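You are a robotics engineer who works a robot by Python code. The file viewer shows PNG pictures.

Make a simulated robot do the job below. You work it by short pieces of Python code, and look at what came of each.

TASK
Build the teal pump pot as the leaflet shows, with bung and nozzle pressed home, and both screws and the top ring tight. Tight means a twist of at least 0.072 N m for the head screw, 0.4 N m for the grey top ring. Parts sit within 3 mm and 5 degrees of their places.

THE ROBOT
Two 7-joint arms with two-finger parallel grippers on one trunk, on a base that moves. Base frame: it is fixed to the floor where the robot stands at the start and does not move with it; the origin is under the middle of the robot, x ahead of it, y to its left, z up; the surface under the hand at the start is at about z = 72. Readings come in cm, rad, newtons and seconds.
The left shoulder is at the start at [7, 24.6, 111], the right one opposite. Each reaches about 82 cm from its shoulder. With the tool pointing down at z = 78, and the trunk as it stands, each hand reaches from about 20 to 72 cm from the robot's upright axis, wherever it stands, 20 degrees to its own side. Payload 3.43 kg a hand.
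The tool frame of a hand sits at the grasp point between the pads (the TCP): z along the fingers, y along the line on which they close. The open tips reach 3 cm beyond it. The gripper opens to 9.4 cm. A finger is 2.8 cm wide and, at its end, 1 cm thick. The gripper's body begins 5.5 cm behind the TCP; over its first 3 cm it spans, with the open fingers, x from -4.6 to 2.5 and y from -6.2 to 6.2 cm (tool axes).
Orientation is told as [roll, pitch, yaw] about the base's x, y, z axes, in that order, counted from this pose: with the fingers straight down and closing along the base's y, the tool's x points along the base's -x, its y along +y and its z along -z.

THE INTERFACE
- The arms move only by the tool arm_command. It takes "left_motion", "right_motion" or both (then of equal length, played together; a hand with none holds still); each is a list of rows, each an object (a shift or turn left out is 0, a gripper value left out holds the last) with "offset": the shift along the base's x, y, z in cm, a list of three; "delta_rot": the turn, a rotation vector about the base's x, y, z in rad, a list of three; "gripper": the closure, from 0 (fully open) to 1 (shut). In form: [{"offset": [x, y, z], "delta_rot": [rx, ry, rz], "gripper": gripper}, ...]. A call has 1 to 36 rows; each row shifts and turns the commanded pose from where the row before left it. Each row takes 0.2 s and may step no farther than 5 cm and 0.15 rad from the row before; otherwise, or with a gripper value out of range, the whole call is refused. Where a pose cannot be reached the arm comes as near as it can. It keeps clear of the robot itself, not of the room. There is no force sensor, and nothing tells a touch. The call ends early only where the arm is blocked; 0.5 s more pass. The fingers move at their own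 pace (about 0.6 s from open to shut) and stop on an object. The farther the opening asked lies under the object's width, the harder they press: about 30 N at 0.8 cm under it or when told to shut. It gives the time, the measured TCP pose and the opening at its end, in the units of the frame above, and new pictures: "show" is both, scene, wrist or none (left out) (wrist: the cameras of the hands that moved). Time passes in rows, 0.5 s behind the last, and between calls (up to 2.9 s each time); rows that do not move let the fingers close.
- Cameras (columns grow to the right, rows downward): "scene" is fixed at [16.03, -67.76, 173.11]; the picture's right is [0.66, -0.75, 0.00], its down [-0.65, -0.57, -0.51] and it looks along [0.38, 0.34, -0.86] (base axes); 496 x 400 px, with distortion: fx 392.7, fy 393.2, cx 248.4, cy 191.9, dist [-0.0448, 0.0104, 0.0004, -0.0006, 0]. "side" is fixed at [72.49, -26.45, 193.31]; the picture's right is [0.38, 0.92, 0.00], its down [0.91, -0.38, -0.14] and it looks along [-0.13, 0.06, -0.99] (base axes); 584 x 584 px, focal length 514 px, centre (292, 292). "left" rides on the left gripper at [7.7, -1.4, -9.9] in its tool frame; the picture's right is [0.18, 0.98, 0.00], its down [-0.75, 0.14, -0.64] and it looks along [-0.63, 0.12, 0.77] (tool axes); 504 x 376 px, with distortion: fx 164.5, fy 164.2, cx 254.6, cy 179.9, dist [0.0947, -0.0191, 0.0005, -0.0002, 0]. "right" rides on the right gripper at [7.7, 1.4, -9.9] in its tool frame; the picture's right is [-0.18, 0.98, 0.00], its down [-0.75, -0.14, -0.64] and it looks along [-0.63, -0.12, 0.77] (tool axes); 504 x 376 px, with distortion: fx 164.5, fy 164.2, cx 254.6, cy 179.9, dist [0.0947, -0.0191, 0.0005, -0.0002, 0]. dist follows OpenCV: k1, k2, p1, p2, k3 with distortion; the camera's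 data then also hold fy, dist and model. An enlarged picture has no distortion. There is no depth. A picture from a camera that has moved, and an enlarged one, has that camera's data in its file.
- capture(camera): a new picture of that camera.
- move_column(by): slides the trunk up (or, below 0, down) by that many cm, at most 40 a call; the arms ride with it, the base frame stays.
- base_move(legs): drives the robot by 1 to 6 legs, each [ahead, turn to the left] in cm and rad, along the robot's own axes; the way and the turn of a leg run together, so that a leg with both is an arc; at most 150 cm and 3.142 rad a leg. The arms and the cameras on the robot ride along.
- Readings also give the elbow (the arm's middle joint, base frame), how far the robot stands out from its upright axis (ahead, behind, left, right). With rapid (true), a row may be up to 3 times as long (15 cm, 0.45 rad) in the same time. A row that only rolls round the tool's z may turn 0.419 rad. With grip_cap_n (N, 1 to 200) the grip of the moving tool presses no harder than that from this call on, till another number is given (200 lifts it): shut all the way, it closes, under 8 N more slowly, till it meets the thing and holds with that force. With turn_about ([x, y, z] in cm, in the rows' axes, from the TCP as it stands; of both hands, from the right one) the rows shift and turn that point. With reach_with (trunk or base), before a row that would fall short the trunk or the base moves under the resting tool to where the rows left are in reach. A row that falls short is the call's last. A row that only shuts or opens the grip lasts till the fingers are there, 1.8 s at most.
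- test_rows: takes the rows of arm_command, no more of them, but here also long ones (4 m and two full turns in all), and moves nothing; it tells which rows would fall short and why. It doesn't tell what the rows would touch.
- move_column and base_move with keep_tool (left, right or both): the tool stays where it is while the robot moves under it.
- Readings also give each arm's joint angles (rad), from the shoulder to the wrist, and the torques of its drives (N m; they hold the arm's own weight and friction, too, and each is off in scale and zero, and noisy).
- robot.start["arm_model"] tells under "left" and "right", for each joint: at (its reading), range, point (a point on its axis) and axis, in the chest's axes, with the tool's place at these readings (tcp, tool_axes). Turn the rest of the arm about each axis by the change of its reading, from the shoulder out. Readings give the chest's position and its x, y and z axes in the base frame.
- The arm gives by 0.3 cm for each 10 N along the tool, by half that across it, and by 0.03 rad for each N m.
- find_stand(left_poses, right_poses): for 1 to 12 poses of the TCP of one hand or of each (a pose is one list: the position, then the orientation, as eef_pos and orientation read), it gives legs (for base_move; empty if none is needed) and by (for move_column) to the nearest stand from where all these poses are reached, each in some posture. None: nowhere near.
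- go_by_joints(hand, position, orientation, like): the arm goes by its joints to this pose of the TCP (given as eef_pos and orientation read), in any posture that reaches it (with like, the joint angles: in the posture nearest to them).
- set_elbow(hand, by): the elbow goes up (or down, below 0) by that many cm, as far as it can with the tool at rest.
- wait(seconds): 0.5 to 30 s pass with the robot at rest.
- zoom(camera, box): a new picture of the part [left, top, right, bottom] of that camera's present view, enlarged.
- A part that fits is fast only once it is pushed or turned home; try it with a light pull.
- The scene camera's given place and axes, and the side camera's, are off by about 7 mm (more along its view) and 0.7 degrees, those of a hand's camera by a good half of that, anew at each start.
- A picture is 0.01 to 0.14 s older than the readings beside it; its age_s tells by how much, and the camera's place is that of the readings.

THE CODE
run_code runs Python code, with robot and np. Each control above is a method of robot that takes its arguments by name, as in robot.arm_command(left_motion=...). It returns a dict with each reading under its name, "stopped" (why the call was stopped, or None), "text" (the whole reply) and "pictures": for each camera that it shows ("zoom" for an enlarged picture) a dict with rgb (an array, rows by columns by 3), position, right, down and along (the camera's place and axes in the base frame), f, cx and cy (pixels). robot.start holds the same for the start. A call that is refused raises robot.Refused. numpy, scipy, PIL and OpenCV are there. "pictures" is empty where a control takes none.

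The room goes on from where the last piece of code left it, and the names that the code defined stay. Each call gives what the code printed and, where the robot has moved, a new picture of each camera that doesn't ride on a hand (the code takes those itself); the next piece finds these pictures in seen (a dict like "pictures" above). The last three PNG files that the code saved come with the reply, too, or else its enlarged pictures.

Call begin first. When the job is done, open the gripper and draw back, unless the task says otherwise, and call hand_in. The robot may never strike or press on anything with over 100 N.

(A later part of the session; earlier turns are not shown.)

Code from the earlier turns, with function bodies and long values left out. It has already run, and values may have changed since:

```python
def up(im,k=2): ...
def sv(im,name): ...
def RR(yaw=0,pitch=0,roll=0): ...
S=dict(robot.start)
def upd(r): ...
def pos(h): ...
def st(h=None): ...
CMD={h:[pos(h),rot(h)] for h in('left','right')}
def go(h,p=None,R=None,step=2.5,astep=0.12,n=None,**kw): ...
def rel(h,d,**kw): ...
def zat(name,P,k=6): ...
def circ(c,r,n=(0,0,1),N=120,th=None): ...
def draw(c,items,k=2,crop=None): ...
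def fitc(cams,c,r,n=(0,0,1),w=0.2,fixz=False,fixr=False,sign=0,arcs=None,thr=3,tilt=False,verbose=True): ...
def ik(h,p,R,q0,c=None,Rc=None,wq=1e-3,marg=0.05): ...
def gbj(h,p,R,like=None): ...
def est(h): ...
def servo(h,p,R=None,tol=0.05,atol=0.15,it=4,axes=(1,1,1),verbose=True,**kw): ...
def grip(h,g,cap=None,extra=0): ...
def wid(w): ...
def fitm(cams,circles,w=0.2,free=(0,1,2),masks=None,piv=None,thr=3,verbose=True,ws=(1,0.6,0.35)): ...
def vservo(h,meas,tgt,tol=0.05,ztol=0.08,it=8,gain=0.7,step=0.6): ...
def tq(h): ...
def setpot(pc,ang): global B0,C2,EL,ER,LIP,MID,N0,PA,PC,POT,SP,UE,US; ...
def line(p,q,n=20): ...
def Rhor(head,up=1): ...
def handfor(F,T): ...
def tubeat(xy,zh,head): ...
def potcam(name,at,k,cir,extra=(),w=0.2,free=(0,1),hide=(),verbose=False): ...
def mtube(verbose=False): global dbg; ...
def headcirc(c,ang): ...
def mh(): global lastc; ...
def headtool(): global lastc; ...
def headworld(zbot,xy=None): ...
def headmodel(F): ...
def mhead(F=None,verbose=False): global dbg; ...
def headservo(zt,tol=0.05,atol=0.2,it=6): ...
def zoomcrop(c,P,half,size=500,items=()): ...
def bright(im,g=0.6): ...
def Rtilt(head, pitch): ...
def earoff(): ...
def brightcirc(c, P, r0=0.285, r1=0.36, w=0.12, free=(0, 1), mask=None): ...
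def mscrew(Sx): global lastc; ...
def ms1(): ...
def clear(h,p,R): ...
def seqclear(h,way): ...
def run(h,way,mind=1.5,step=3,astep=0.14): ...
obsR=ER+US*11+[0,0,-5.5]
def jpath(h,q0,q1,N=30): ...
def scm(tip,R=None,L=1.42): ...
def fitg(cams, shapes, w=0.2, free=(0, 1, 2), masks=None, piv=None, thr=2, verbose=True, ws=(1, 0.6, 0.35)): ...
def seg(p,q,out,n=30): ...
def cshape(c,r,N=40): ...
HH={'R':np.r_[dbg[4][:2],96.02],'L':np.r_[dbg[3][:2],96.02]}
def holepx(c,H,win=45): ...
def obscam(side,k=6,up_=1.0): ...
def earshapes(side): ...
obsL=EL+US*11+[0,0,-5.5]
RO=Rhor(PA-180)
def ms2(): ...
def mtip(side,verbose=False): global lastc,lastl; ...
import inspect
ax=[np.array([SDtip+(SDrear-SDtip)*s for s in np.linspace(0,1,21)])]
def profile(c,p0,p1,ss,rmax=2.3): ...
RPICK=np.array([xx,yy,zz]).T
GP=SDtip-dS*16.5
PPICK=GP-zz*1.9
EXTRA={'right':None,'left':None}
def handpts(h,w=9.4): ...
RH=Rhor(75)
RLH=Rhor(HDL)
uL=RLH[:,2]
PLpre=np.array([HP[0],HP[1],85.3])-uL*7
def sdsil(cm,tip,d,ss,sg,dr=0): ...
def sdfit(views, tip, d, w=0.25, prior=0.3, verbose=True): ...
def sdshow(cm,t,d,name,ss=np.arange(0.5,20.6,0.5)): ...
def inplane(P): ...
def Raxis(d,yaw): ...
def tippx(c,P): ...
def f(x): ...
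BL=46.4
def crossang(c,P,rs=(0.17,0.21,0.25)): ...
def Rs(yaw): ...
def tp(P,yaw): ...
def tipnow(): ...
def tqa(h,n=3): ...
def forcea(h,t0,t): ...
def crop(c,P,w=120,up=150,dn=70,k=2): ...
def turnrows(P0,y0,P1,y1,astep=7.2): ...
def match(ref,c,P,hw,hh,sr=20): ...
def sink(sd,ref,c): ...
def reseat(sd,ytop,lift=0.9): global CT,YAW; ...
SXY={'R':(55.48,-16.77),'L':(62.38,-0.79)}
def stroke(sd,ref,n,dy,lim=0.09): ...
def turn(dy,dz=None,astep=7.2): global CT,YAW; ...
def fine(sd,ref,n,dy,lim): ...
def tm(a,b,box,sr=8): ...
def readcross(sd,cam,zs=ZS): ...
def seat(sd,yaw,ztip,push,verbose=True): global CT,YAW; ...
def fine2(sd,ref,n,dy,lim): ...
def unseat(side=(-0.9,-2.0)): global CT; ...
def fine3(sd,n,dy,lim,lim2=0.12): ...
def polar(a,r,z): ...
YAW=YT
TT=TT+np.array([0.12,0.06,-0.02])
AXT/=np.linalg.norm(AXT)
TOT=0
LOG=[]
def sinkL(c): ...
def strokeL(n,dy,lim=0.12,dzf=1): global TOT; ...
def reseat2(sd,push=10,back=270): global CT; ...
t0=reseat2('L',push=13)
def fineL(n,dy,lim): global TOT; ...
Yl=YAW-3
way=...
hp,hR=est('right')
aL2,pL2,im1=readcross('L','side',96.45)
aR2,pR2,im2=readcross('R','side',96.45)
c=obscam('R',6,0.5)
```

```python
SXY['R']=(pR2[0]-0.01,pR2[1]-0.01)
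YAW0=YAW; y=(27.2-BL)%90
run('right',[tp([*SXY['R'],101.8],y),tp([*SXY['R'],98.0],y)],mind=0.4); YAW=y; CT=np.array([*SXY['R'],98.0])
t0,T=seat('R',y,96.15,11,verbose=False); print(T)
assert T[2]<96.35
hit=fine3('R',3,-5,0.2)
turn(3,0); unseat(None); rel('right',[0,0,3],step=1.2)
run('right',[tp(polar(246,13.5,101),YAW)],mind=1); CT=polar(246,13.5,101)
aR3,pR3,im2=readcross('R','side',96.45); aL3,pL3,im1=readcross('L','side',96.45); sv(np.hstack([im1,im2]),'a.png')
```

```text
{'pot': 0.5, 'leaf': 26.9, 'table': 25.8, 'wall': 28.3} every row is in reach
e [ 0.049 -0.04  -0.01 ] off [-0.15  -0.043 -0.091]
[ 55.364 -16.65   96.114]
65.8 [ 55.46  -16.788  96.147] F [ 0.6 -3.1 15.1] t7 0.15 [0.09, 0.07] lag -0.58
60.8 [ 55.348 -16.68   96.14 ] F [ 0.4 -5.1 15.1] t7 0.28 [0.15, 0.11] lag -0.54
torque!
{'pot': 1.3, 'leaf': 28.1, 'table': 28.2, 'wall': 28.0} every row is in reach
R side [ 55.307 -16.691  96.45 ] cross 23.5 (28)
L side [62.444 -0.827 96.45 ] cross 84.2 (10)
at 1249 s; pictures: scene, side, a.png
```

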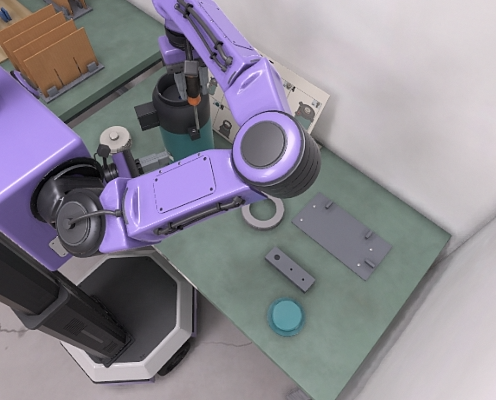

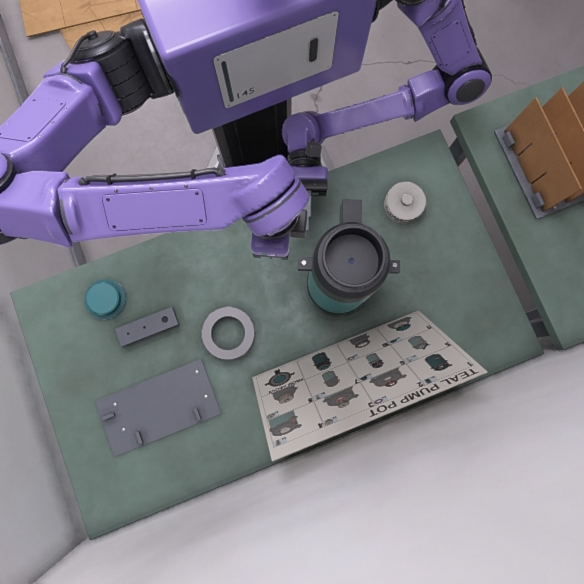

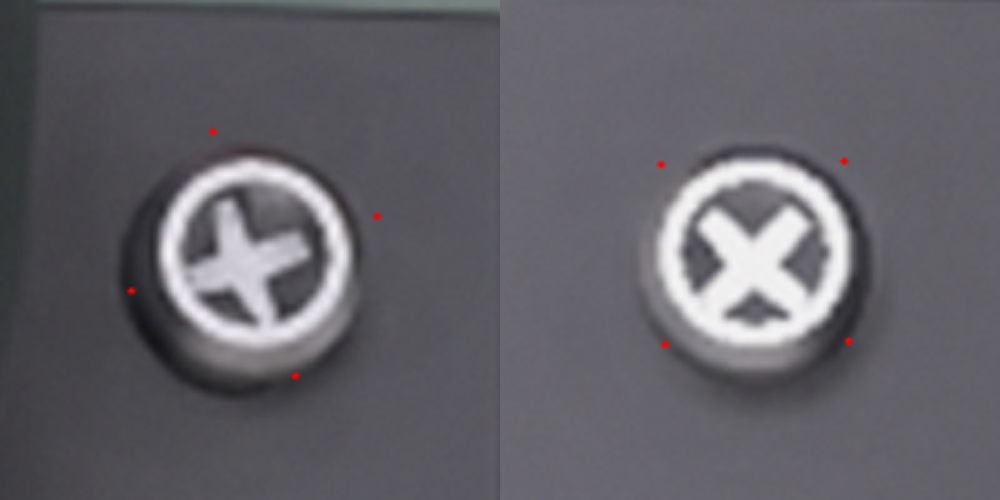

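```python
run('left',[(obsR+US*5-[0,0,1.5],RO),(PLpre,RLH)]); grip('left',wid(4.5))
TH=np.array([48.88,-25.25,77.4])
run('right',[tp([TH[0],TH[1],99],40),tp(TH,40)],step=2.5)
vservo('right',tipnow,TH,tol=0.1,ztol=0.12,it=3,gain=0.7)
hp,hR=est('right'); TIP=hp+hR@TT; dT=-hR@AXT; REAR=TIP+dT*20.6
SP=TIP+dT*(84.9-TIP[2])/dT[2]; print(TIP,dT,SP)
go('left',SP-uL*0.75,RLH,step=1.5); servo('left',SP-uL*0.75,RLH,tol=0.08,atol=0.4,it=2)
print(grip('left',wid(1.5)))
cl=zat('left',SP,3); sdshow(cl,TIP,dT,'a.png')
```

```text
{'pot': 4.0, 'leaf': 26.1, 'table': 8.3, 'wall': 42.5} every row is in reach
{'pot': 4.8, 'leaf': 21.6, 'table': 5.2, 'wall': 29.9} every row is in reach
  vs 0 [ 48.755 -25.383  77.309] e [0.125 0.133 0.091] cmd [ 48.881 -25.238  93.497]
  vs 1 [ 48.914 -25.304  77.424] e [-0.034  0.054 -0.024] cmd [ 48.969 -25.145  93.561]
[ 48.914 -25.304  77.424] [-0.002  0.001  1.   ] [ 48.901 -25.295  84.9  ]
servo 2 at [ 48.543 -24.651  84.846] err [-0.125 -0.07   0.054] [-0.054 -0.211  0.119] cmd- [-0.084  0.026 -0.005]
1.5
at 1258 s; pictures: scene, side, a.png
```

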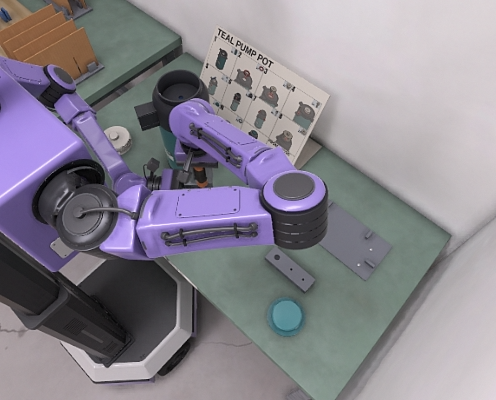

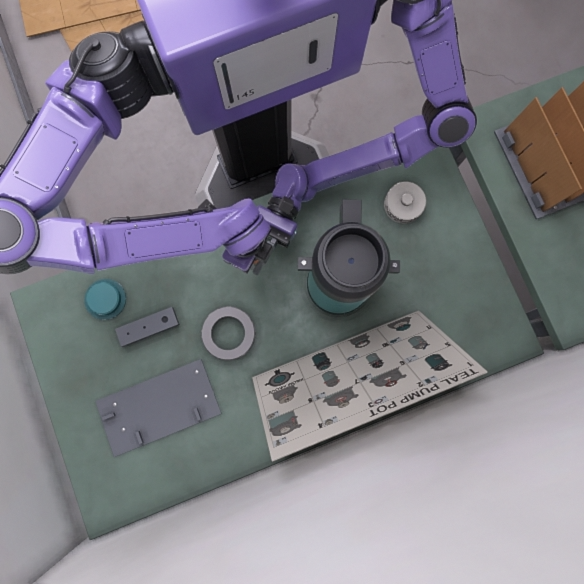

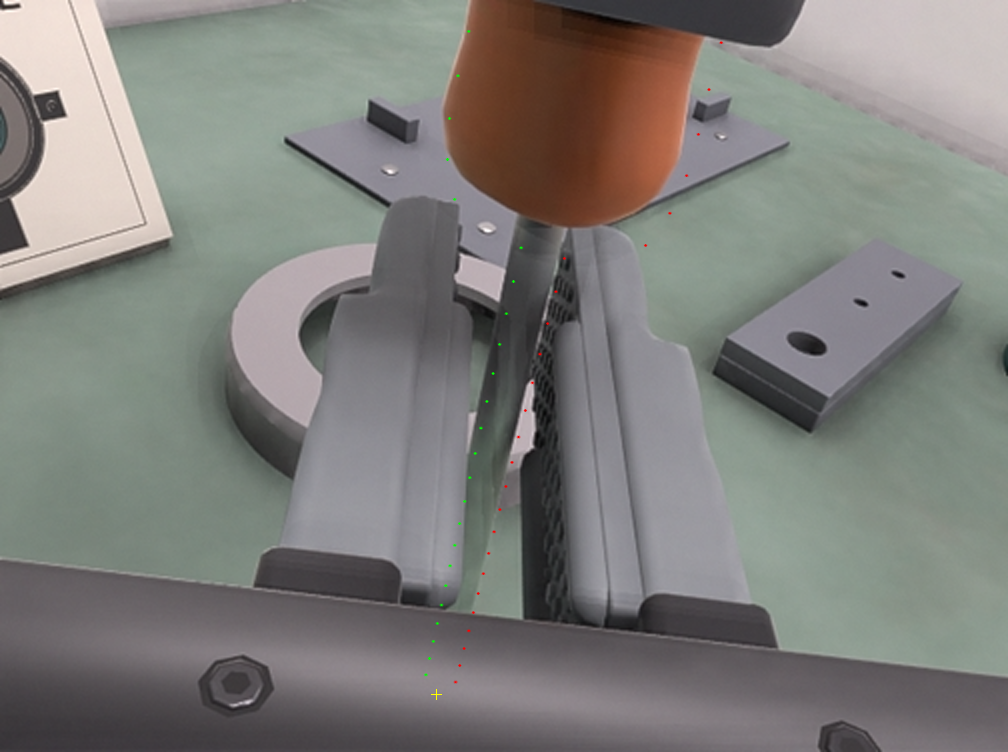

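```python
w=grip('left',1,cap=40); print(w); assert 0.3<w<0.7
print(grip('right',wid(4.2))); print(grip('right',wid(6.5))); EXTRA['right']=None
rel('right',[0,0,10.5],step=2)
GP2=TIP+dT*16.6; PRH2=GP2-RH[:,2]*1.9
way=[([53,-42,103],RR(75)),([53,-50,98],RR(0)),([53,-48,98],RR(-100)),([50,-38,96],RH),(PRH2-RH[:,2]*8,RH)]
run('right',way)
cr=zat('right',SP+[0,0,4],1.3); sdshow(cr,TIP,dT,'a.png')
st('right')
```

```text
0.48
4.19
6.52
{'pot': 8.4, 'leaf': 24.9, 'table': 17.0, 'wall': 30.3} every row is in reach
right [ 46.41 -34.88  93.98] [-92.65  89.21 162.38] w 6.52 q [ 2.25   2.145  0.279  2.056 -0.106 -1.258  1.492] tq [ 1.57 -6.06  5.9   4.12  0.78 -0.1  -0.04] elb [11.52, -59.65, 108.28]
at 1272 s; pictures: scene, side, a.png
```

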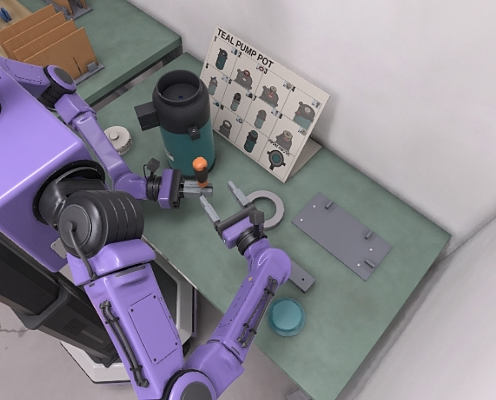

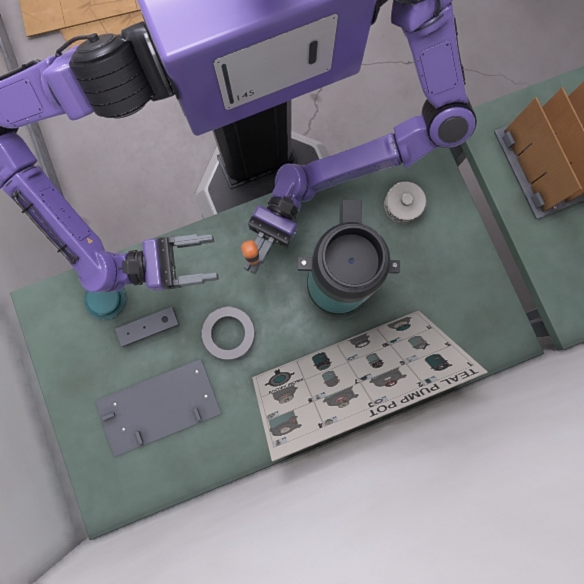

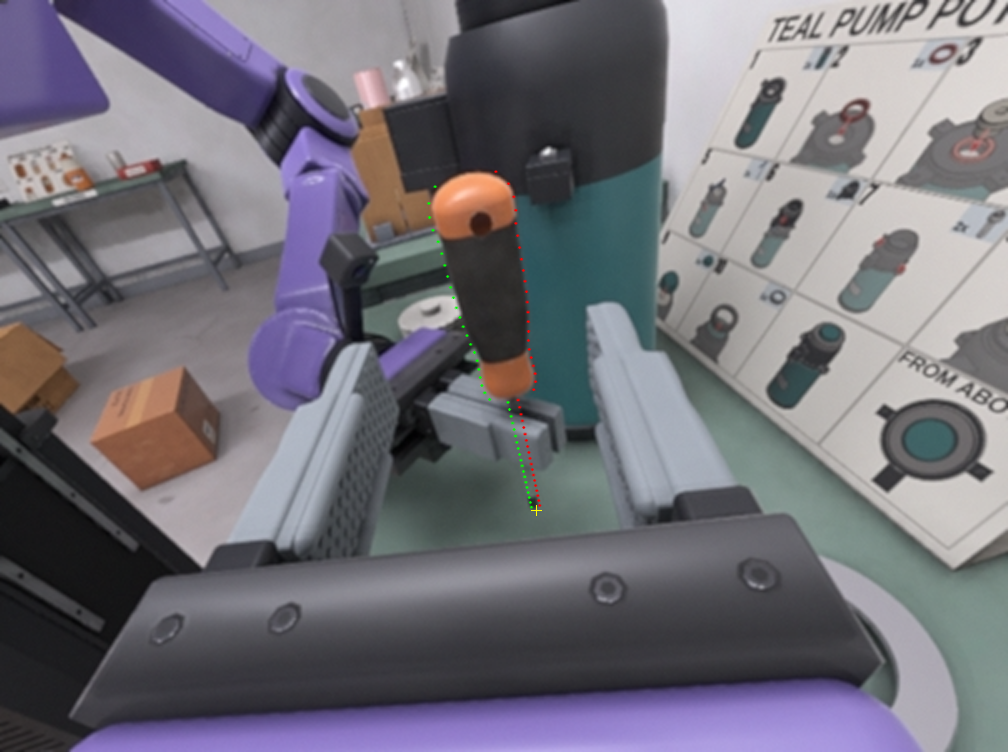

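```python
PRH2=TIP+dT*16.4-RH[:,2]*1.9
go('right',PRH2,RH,step=1.6); servo('right',PRH2,RH,tol=0.1,atol=0.4,it=3)
print(grip('right',wid(4.0))); w=grip('right',1,cap=40); print(w); assert 3.1<w<3.5
print(grip('left',wid(1.5))); print(grip('left',wid(4.5)))
EXTRA['right']=line([-16.5,0,1.9],[4.1,0,1.9],12)
rel('left',-uL*7,step=2)
hp,hR=est('right')
cl=zat('left',hp+hR@[-8,0,1.9],1.5); sdshow(cl,hp+hR@[-16.4,0,1.9],hR[:,0],'a.png')
way=[([52,-36,104],RH),([56,-49,106],RR(-100)),([56,-49,106],RR(0)),([44,-48,95],RPICK),(PPICK+[0,0,4],RPICK)]
run('right',way)
c=zat('right',GP+[0,3,4],1.5); sv(draw(c,[ax[0]+[0,0,4]]),'b.png'); st('right')
```

```text
servo 2 at [ 48.39  -27.134  93.834] err [ 0.003  0.013 -0.01 ] [-0.114 -0.129  0.304] cmd- [-0.03   0.153  0.179]
4.01
3.25
1.51
4.46
{'pot': 7.7, 'leaf': 18.4, 'table': 4.2, 'wall': 18.5} every row is in reach
right [ 41.24 -45.66  79.47] [ 0.11  4.58 87.38] w 3.25 q [ 1.841  1.635  0.487  2.314 -1.906 -1.279 -0.267] tq [ 3.82 -2.44  5.04  3.19 -0.13  0.03 -0.05] elb [21.78, -63.69, 117.53]
at 1289 s; pictures: scene, side, a.png, b.png
```

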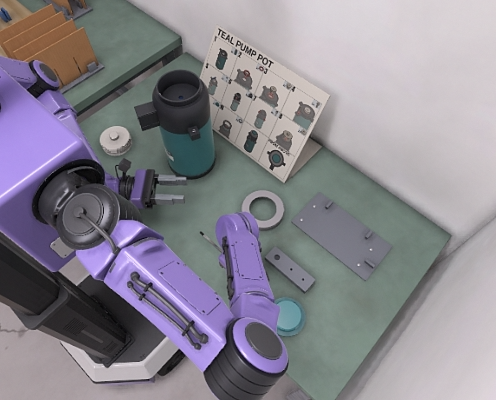

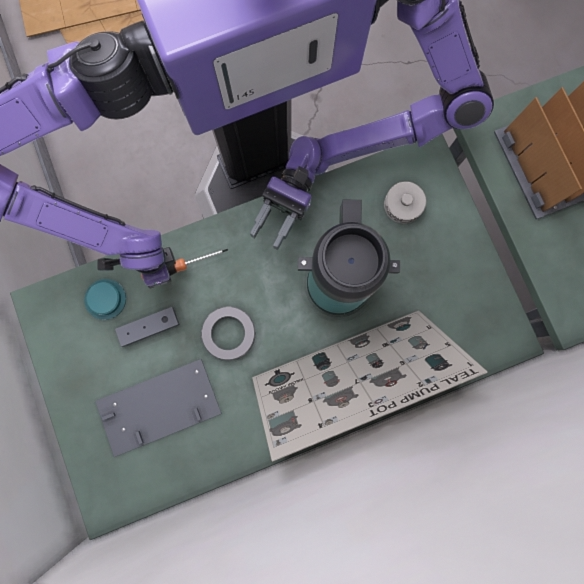

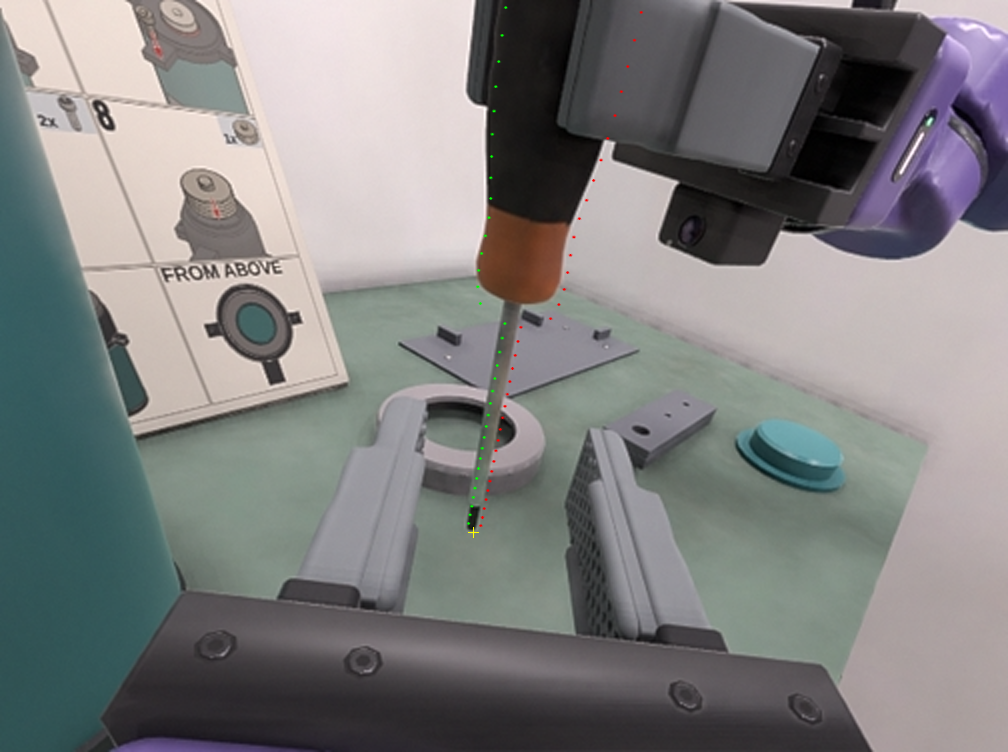

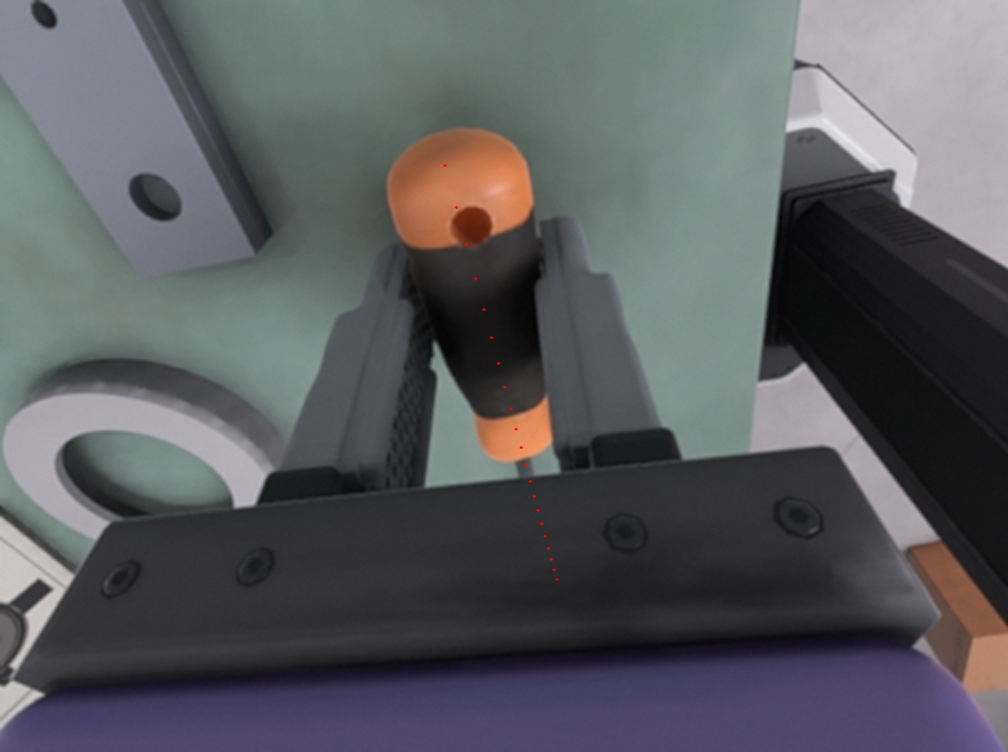

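```python
def resync(h):
    hp,hR=est(h); CMD[h]=[hp.copy(),hR.copy()]
resync('right')
go('right',PPICK+[0,0,0.8],RPICK,step=1.2); servo('right',PPICK+[0,0,0.6],RPICK,tol=0.1,atol=0.4,it=2)
tb=tqa('right',2)
for k in range(7):
    rel('right',[0,0,-0.15]); F=forcea('right',tb,tqa('right',1)); print(pos('right'),F.round(1))
    if F[2]>2.5: break
print(grip('right',wid(3.9))); upd(robot.wait(seconds=1))
c=zat('right',GP,2); sv(draw(c,ax),'a.png')
print(grip('right',wid(5.0))); upd(robot.wait(seconds=1)); EXTRA['right']=None
rel('right',[0,0,6],step=1.5); upd(robot.wait(seconds=1))
c=zat('right',np.array([41.4,-42,73.5]),2); sv(draw(c,ax),'b.png')
```

```text
servo 2 at [ 41.23  -45.552  76.104] err [ 0.069 -0.026 -0.027] [-0.182  0.314  0.245] cmd- [ 0.124 -0.097  0.15 ]
[ 41.4  -45.59  76.11] [-0. -0. -0.]
[ 41.45 -45.65  75.92] [ 0.1  0.1 -0.4]
[ 41.34 -45.63  75.82] [ 0.2  0.2 -0.3]
[ 41.27 -45.53  75.65] [ 0.4  0.2 -1. ]
[ 41.4  -45.63  75.55] [-1.1 -1.4  3.9]
3.87
4.98
at 1303 s; pictures: scene, side, a.png, b.png
```

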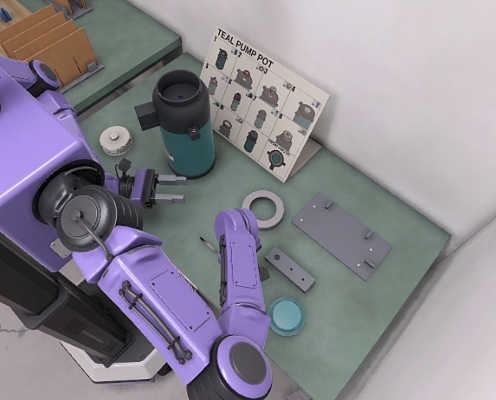

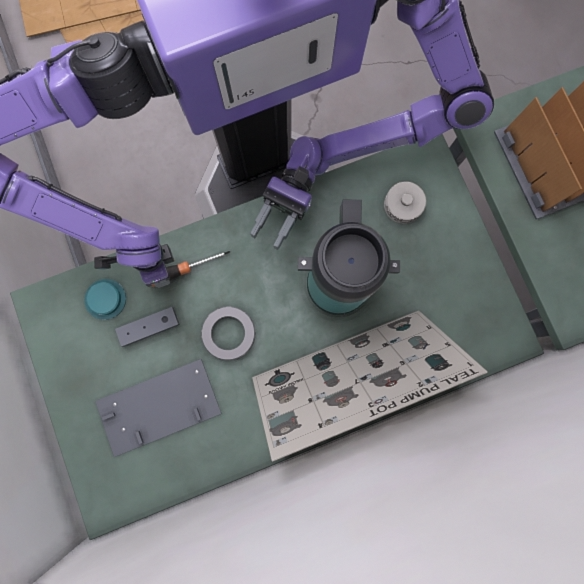

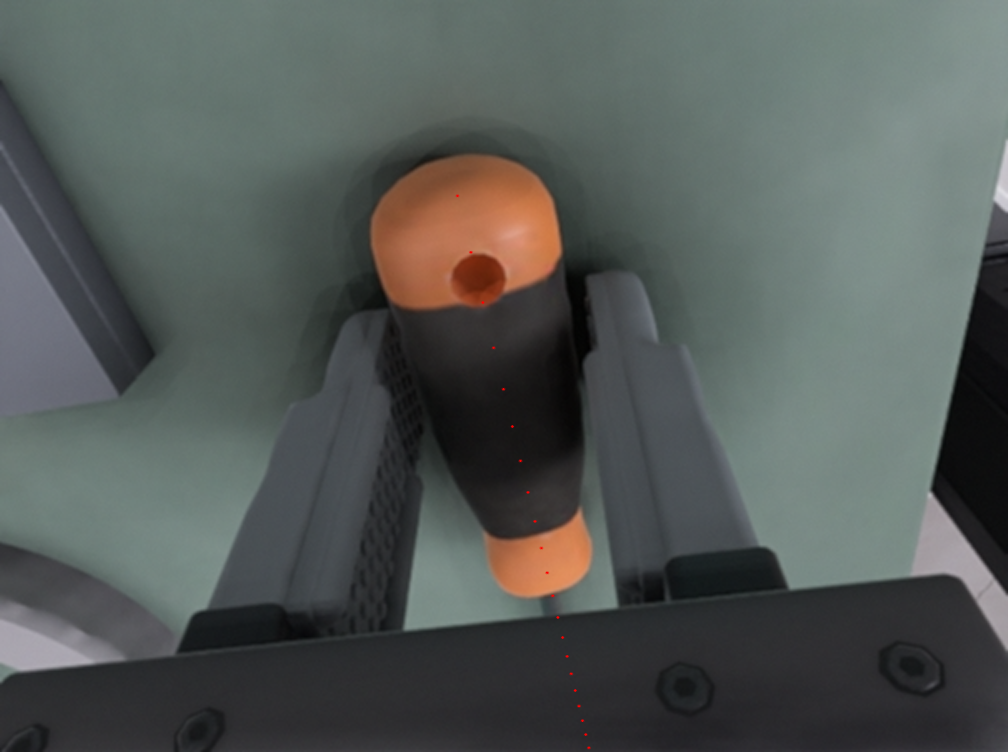

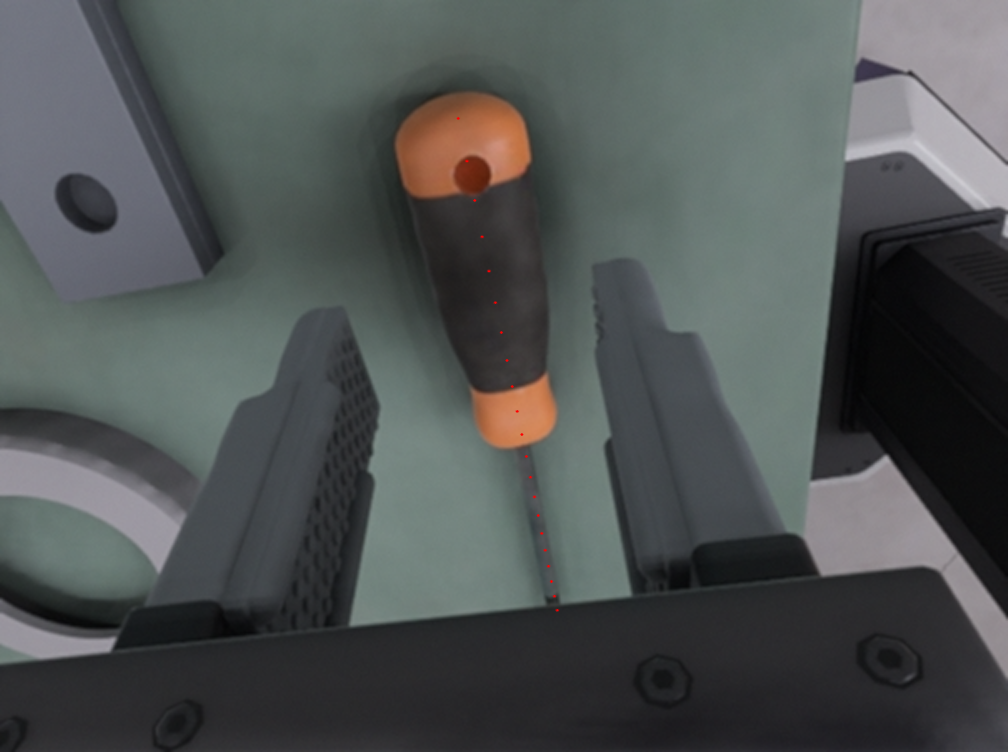

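```python
rel('right',[0,0,6],step=2)
c=zat('scene',np.array([76,-18,80]),3.2); sv(up(c.rgb,2),'a.png')
c=zat('left',np.array([74,-20,78]),3); sv(up(c.rgb,2),'b.png')
c=zat('scene',np.array([47.12,13.69,74]),8); sv(up(c.rgb,2),'c.png')
```

```text
at 1305 s; pictures: scene, side, a.png, b.png, c.png
```

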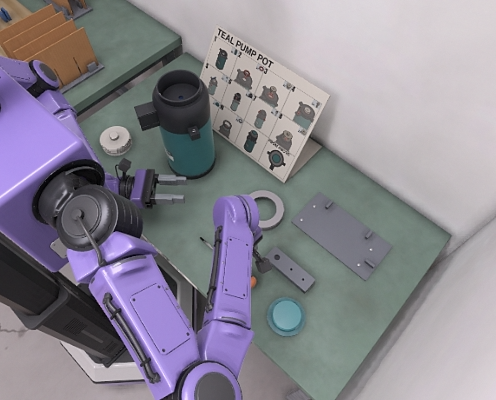

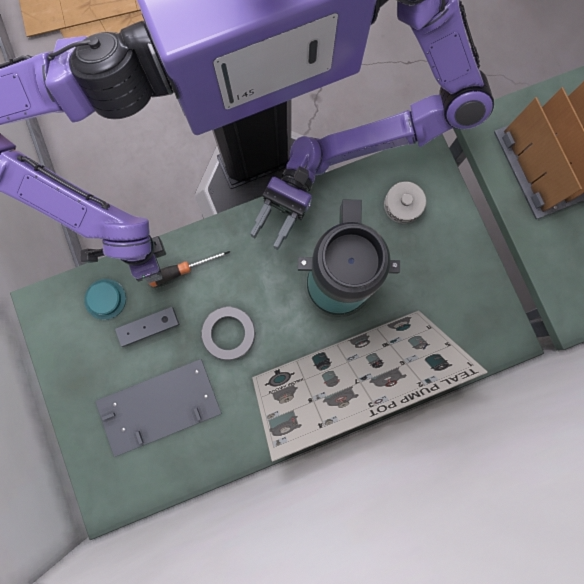

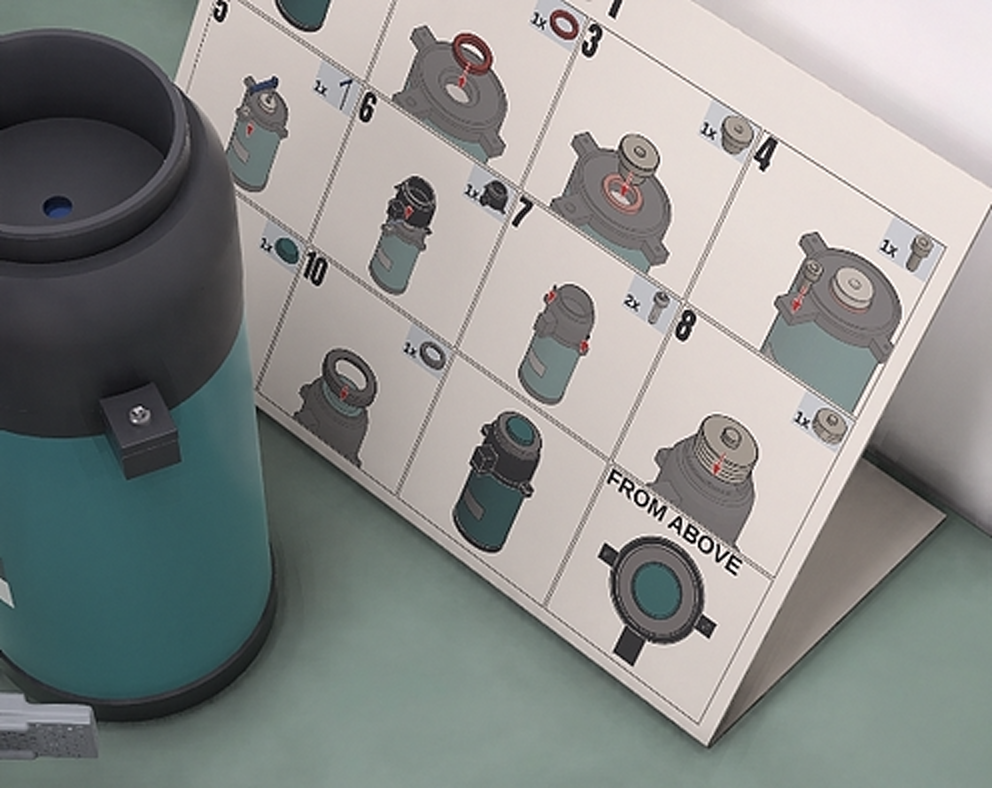

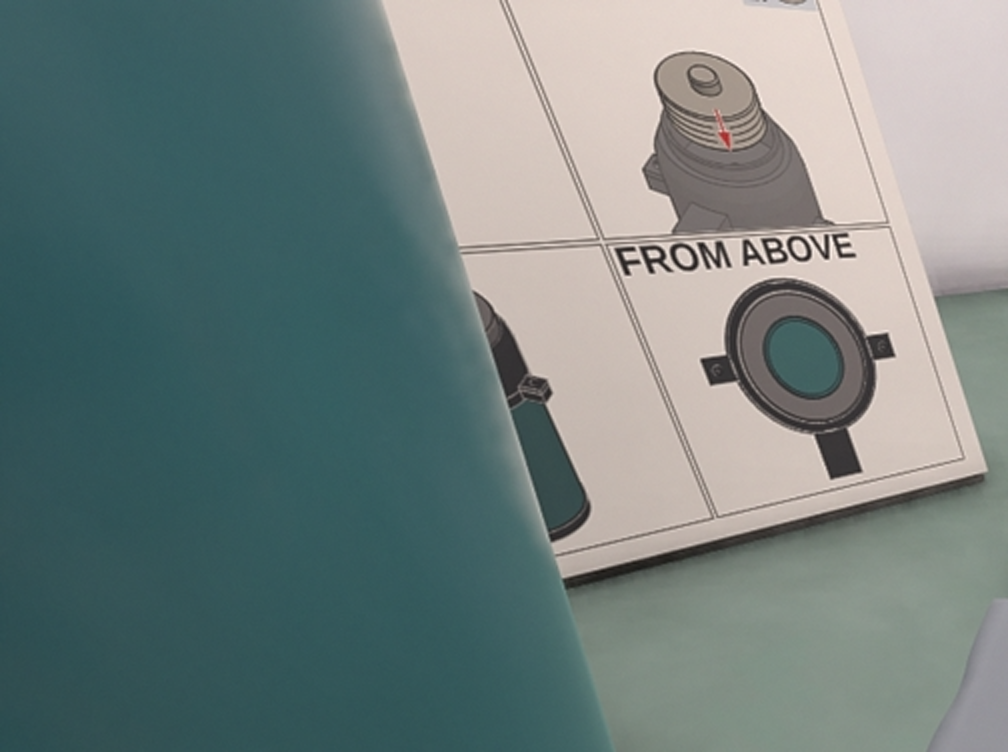

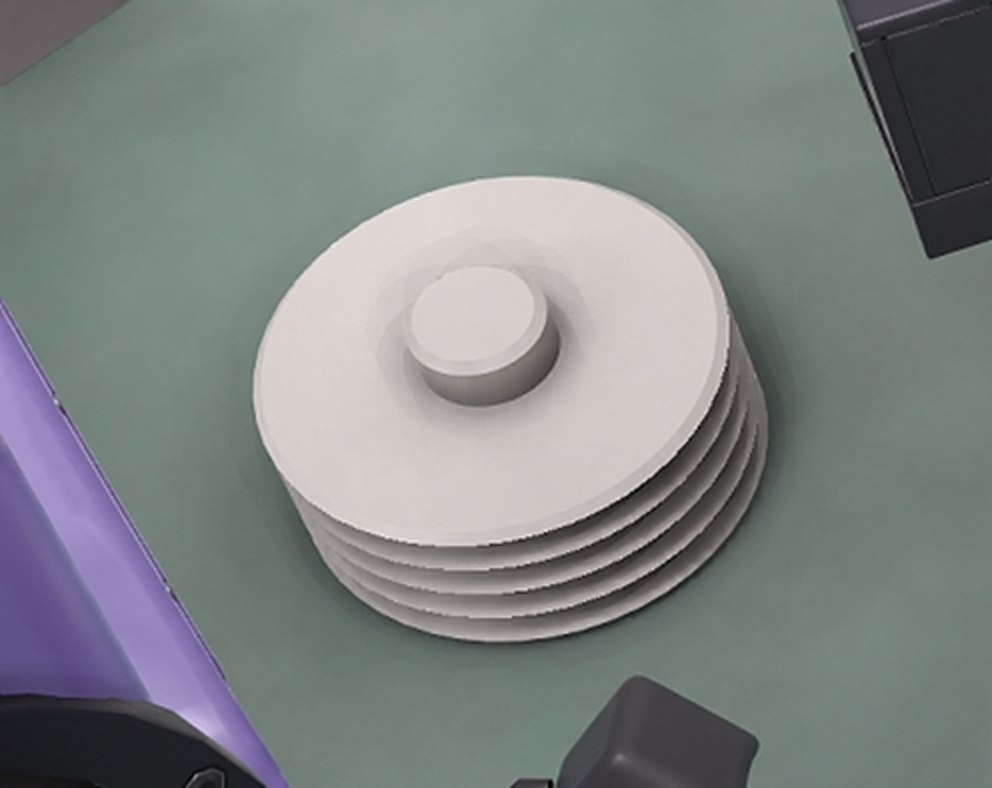

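```python
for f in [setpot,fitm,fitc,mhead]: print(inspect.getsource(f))
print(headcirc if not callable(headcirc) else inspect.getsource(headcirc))
cs=zat('side',np.array([58.9,-8.76,104]),6); cc=zat('scene',np.array([58.9,-8.76,104]),6)
x,PP=fitm([cs,cc],[(np.array([58.88,-8.76,104.0]),5.134)],w=0.15,free=(0,1,2))
print(x)
sv(draw(cs,PP),'a.png'); sv(draw(cc,PP),'b.png')
```

```text
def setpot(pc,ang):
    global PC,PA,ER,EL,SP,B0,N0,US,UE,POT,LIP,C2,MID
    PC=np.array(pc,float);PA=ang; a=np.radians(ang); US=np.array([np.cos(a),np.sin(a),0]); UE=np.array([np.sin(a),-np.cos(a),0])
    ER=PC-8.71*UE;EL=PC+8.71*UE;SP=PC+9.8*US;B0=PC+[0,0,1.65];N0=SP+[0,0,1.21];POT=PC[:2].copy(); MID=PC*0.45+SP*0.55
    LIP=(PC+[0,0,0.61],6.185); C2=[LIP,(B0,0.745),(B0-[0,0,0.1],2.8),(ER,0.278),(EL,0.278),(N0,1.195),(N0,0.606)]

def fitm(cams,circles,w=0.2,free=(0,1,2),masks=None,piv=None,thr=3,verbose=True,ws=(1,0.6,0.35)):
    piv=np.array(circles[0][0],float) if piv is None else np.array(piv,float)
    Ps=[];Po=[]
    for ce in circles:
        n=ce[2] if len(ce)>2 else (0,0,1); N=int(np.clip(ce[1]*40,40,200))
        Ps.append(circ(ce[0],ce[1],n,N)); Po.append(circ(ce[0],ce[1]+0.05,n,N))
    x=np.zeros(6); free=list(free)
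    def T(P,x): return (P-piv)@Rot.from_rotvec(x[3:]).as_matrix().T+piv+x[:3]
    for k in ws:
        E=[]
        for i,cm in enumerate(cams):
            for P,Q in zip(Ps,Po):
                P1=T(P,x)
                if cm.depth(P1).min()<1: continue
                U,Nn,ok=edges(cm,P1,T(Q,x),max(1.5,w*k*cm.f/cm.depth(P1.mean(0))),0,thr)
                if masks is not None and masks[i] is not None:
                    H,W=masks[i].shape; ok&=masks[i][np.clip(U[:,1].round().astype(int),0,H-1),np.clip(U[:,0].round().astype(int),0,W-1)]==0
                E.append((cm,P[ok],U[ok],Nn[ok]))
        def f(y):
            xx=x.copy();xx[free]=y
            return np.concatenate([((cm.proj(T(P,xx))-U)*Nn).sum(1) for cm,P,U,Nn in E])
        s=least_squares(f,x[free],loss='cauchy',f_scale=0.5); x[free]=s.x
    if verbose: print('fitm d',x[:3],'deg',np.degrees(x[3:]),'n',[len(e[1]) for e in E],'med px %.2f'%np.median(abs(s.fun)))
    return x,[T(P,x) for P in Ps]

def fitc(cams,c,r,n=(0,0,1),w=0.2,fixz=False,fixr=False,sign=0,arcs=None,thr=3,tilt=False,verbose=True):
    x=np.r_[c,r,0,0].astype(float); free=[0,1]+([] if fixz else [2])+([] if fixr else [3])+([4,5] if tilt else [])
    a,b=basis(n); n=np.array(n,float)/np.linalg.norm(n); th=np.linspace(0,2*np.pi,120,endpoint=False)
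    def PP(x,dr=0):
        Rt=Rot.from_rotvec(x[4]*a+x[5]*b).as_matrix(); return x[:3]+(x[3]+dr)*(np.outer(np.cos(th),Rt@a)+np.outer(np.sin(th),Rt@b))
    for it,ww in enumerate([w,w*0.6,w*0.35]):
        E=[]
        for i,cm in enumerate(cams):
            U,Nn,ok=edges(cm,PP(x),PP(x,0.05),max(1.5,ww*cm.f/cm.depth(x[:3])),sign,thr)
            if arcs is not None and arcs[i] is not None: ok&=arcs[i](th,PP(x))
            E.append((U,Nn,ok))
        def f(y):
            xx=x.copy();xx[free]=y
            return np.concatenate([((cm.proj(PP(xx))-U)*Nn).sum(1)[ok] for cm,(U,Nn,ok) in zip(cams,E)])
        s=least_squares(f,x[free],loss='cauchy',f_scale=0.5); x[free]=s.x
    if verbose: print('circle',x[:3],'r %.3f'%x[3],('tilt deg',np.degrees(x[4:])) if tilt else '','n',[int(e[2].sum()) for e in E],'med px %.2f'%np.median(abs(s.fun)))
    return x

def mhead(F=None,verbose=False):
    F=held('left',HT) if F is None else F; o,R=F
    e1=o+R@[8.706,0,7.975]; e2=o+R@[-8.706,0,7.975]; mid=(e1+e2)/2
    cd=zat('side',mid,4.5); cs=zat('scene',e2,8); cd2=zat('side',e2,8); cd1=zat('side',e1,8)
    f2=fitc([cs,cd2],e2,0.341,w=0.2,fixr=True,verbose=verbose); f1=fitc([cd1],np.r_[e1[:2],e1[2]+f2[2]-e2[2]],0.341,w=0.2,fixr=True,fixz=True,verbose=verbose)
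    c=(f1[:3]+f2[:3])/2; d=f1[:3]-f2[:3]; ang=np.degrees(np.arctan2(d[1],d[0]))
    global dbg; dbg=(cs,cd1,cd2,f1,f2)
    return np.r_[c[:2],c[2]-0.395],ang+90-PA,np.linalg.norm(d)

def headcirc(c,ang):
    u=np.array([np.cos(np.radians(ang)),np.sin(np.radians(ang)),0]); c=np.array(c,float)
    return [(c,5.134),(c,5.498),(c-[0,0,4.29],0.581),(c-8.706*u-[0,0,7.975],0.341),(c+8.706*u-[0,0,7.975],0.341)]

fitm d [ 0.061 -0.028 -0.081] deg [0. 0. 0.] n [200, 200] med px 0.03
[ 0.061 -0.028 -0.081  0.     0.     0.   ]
at 1305 s; pictures: a.png, b.png
```

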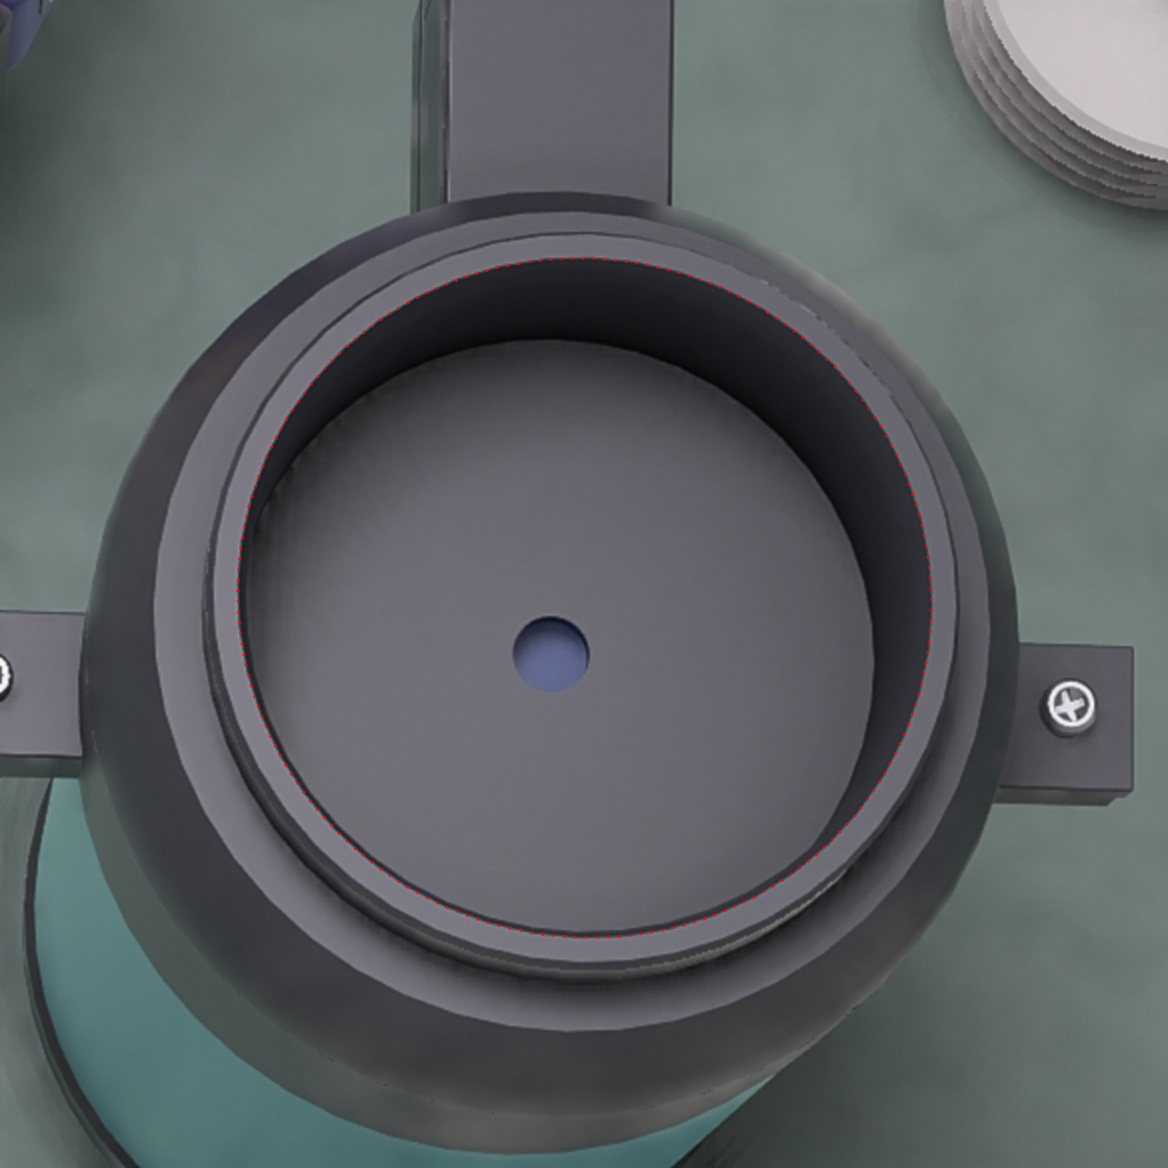

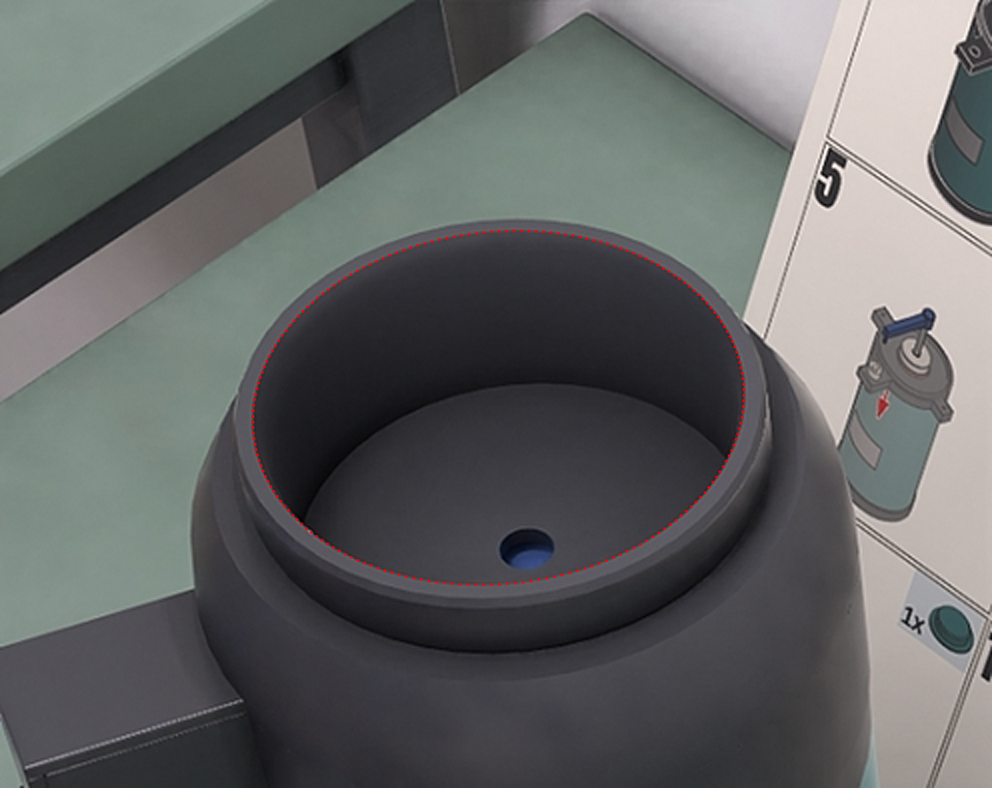

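```python
HC=np.array([58.935,-8.785,103.92])
setpot([58.9,-8.77,95.409],155.85)
resync('left')
run('left',[([40,0,88],RO),([44,9,88],RO),([54,14,92],Rhor(-23))])
q0=np.array(S['left_joint angles']); q1,e=ik('left',[58,18,98],RR(-160),np.array([1.29,1.23,1.82,2.08,-1.02,-1.96,-1.32])); print(q0,q1,e); print(jpath('left',q0,q1))
```

```text
{'pot': 4.4, 'leaf': 22.2, 'table': 7.8, 'wall': 33.0} every row is in reach
[ 0.808  1.461  1.237  2.255  1.941 -1.15  -0.386] [ 1.262  1.237  1.813  2.089 -1.062 -1.92  -1.334] 7.4115134751767425e-09
{'pot': 6.0, 'leaf': 22.3, 'table': 15.1, 'wall': 23.0, 'elbz': 115.1, 'elby': 43.0, 'elbx': 33.5, 'box': ([41.0, 3.0, 92.0], [58.0, 18.0, 108.0])}
at 1308 s; pictures: scene, side
```

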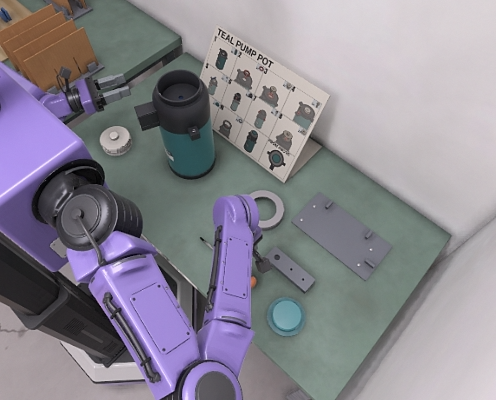

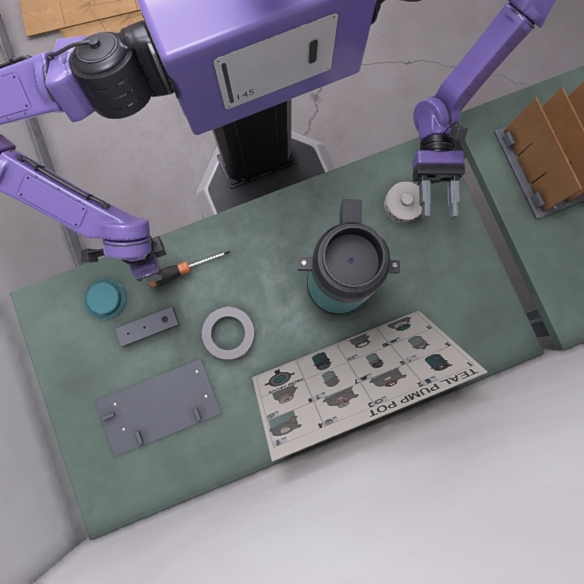

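```python
gbj('left',[58,18,98],RR(-160),like=q1); resync('left')
RB=RR(-100)
run('left',[([50,15,92],RB),([47.12,13.69,84],RB)])
c=zat('left',np.array([47.12,13.69,76]),2.5)
x,PP=fitm([c],[(np.array([47.12,13.69,76.7]),1.2),(np.array([47.12,13.69,75.58]),4.5)],w=0.2,free=(0,1))
sv(draw(c,PP),'a.png'); st('left')
```

```text
{'pot': 10.5, 'leaf': 22.3, 'table': 9.0, 'wall': 23.0} every row is in reach
fitm d [-0.02  -0.016  0.   ] deg [0. 0. 0.] n [33, 137] med px 0.23
left [47.12 13.6  84.03] [  -0.29   -0.23 -100.1 ] w 4.46 q [ 1.086  1.26   1.463  2.309 -1.639 -1.504 -0.173] tq [ 6.32  1.23  6.14  2.52 -0.21  0.25 -0.04] elb [31.61, 41.12, 114.56]
at 1315 s; pictures: scene, side, a.png
```

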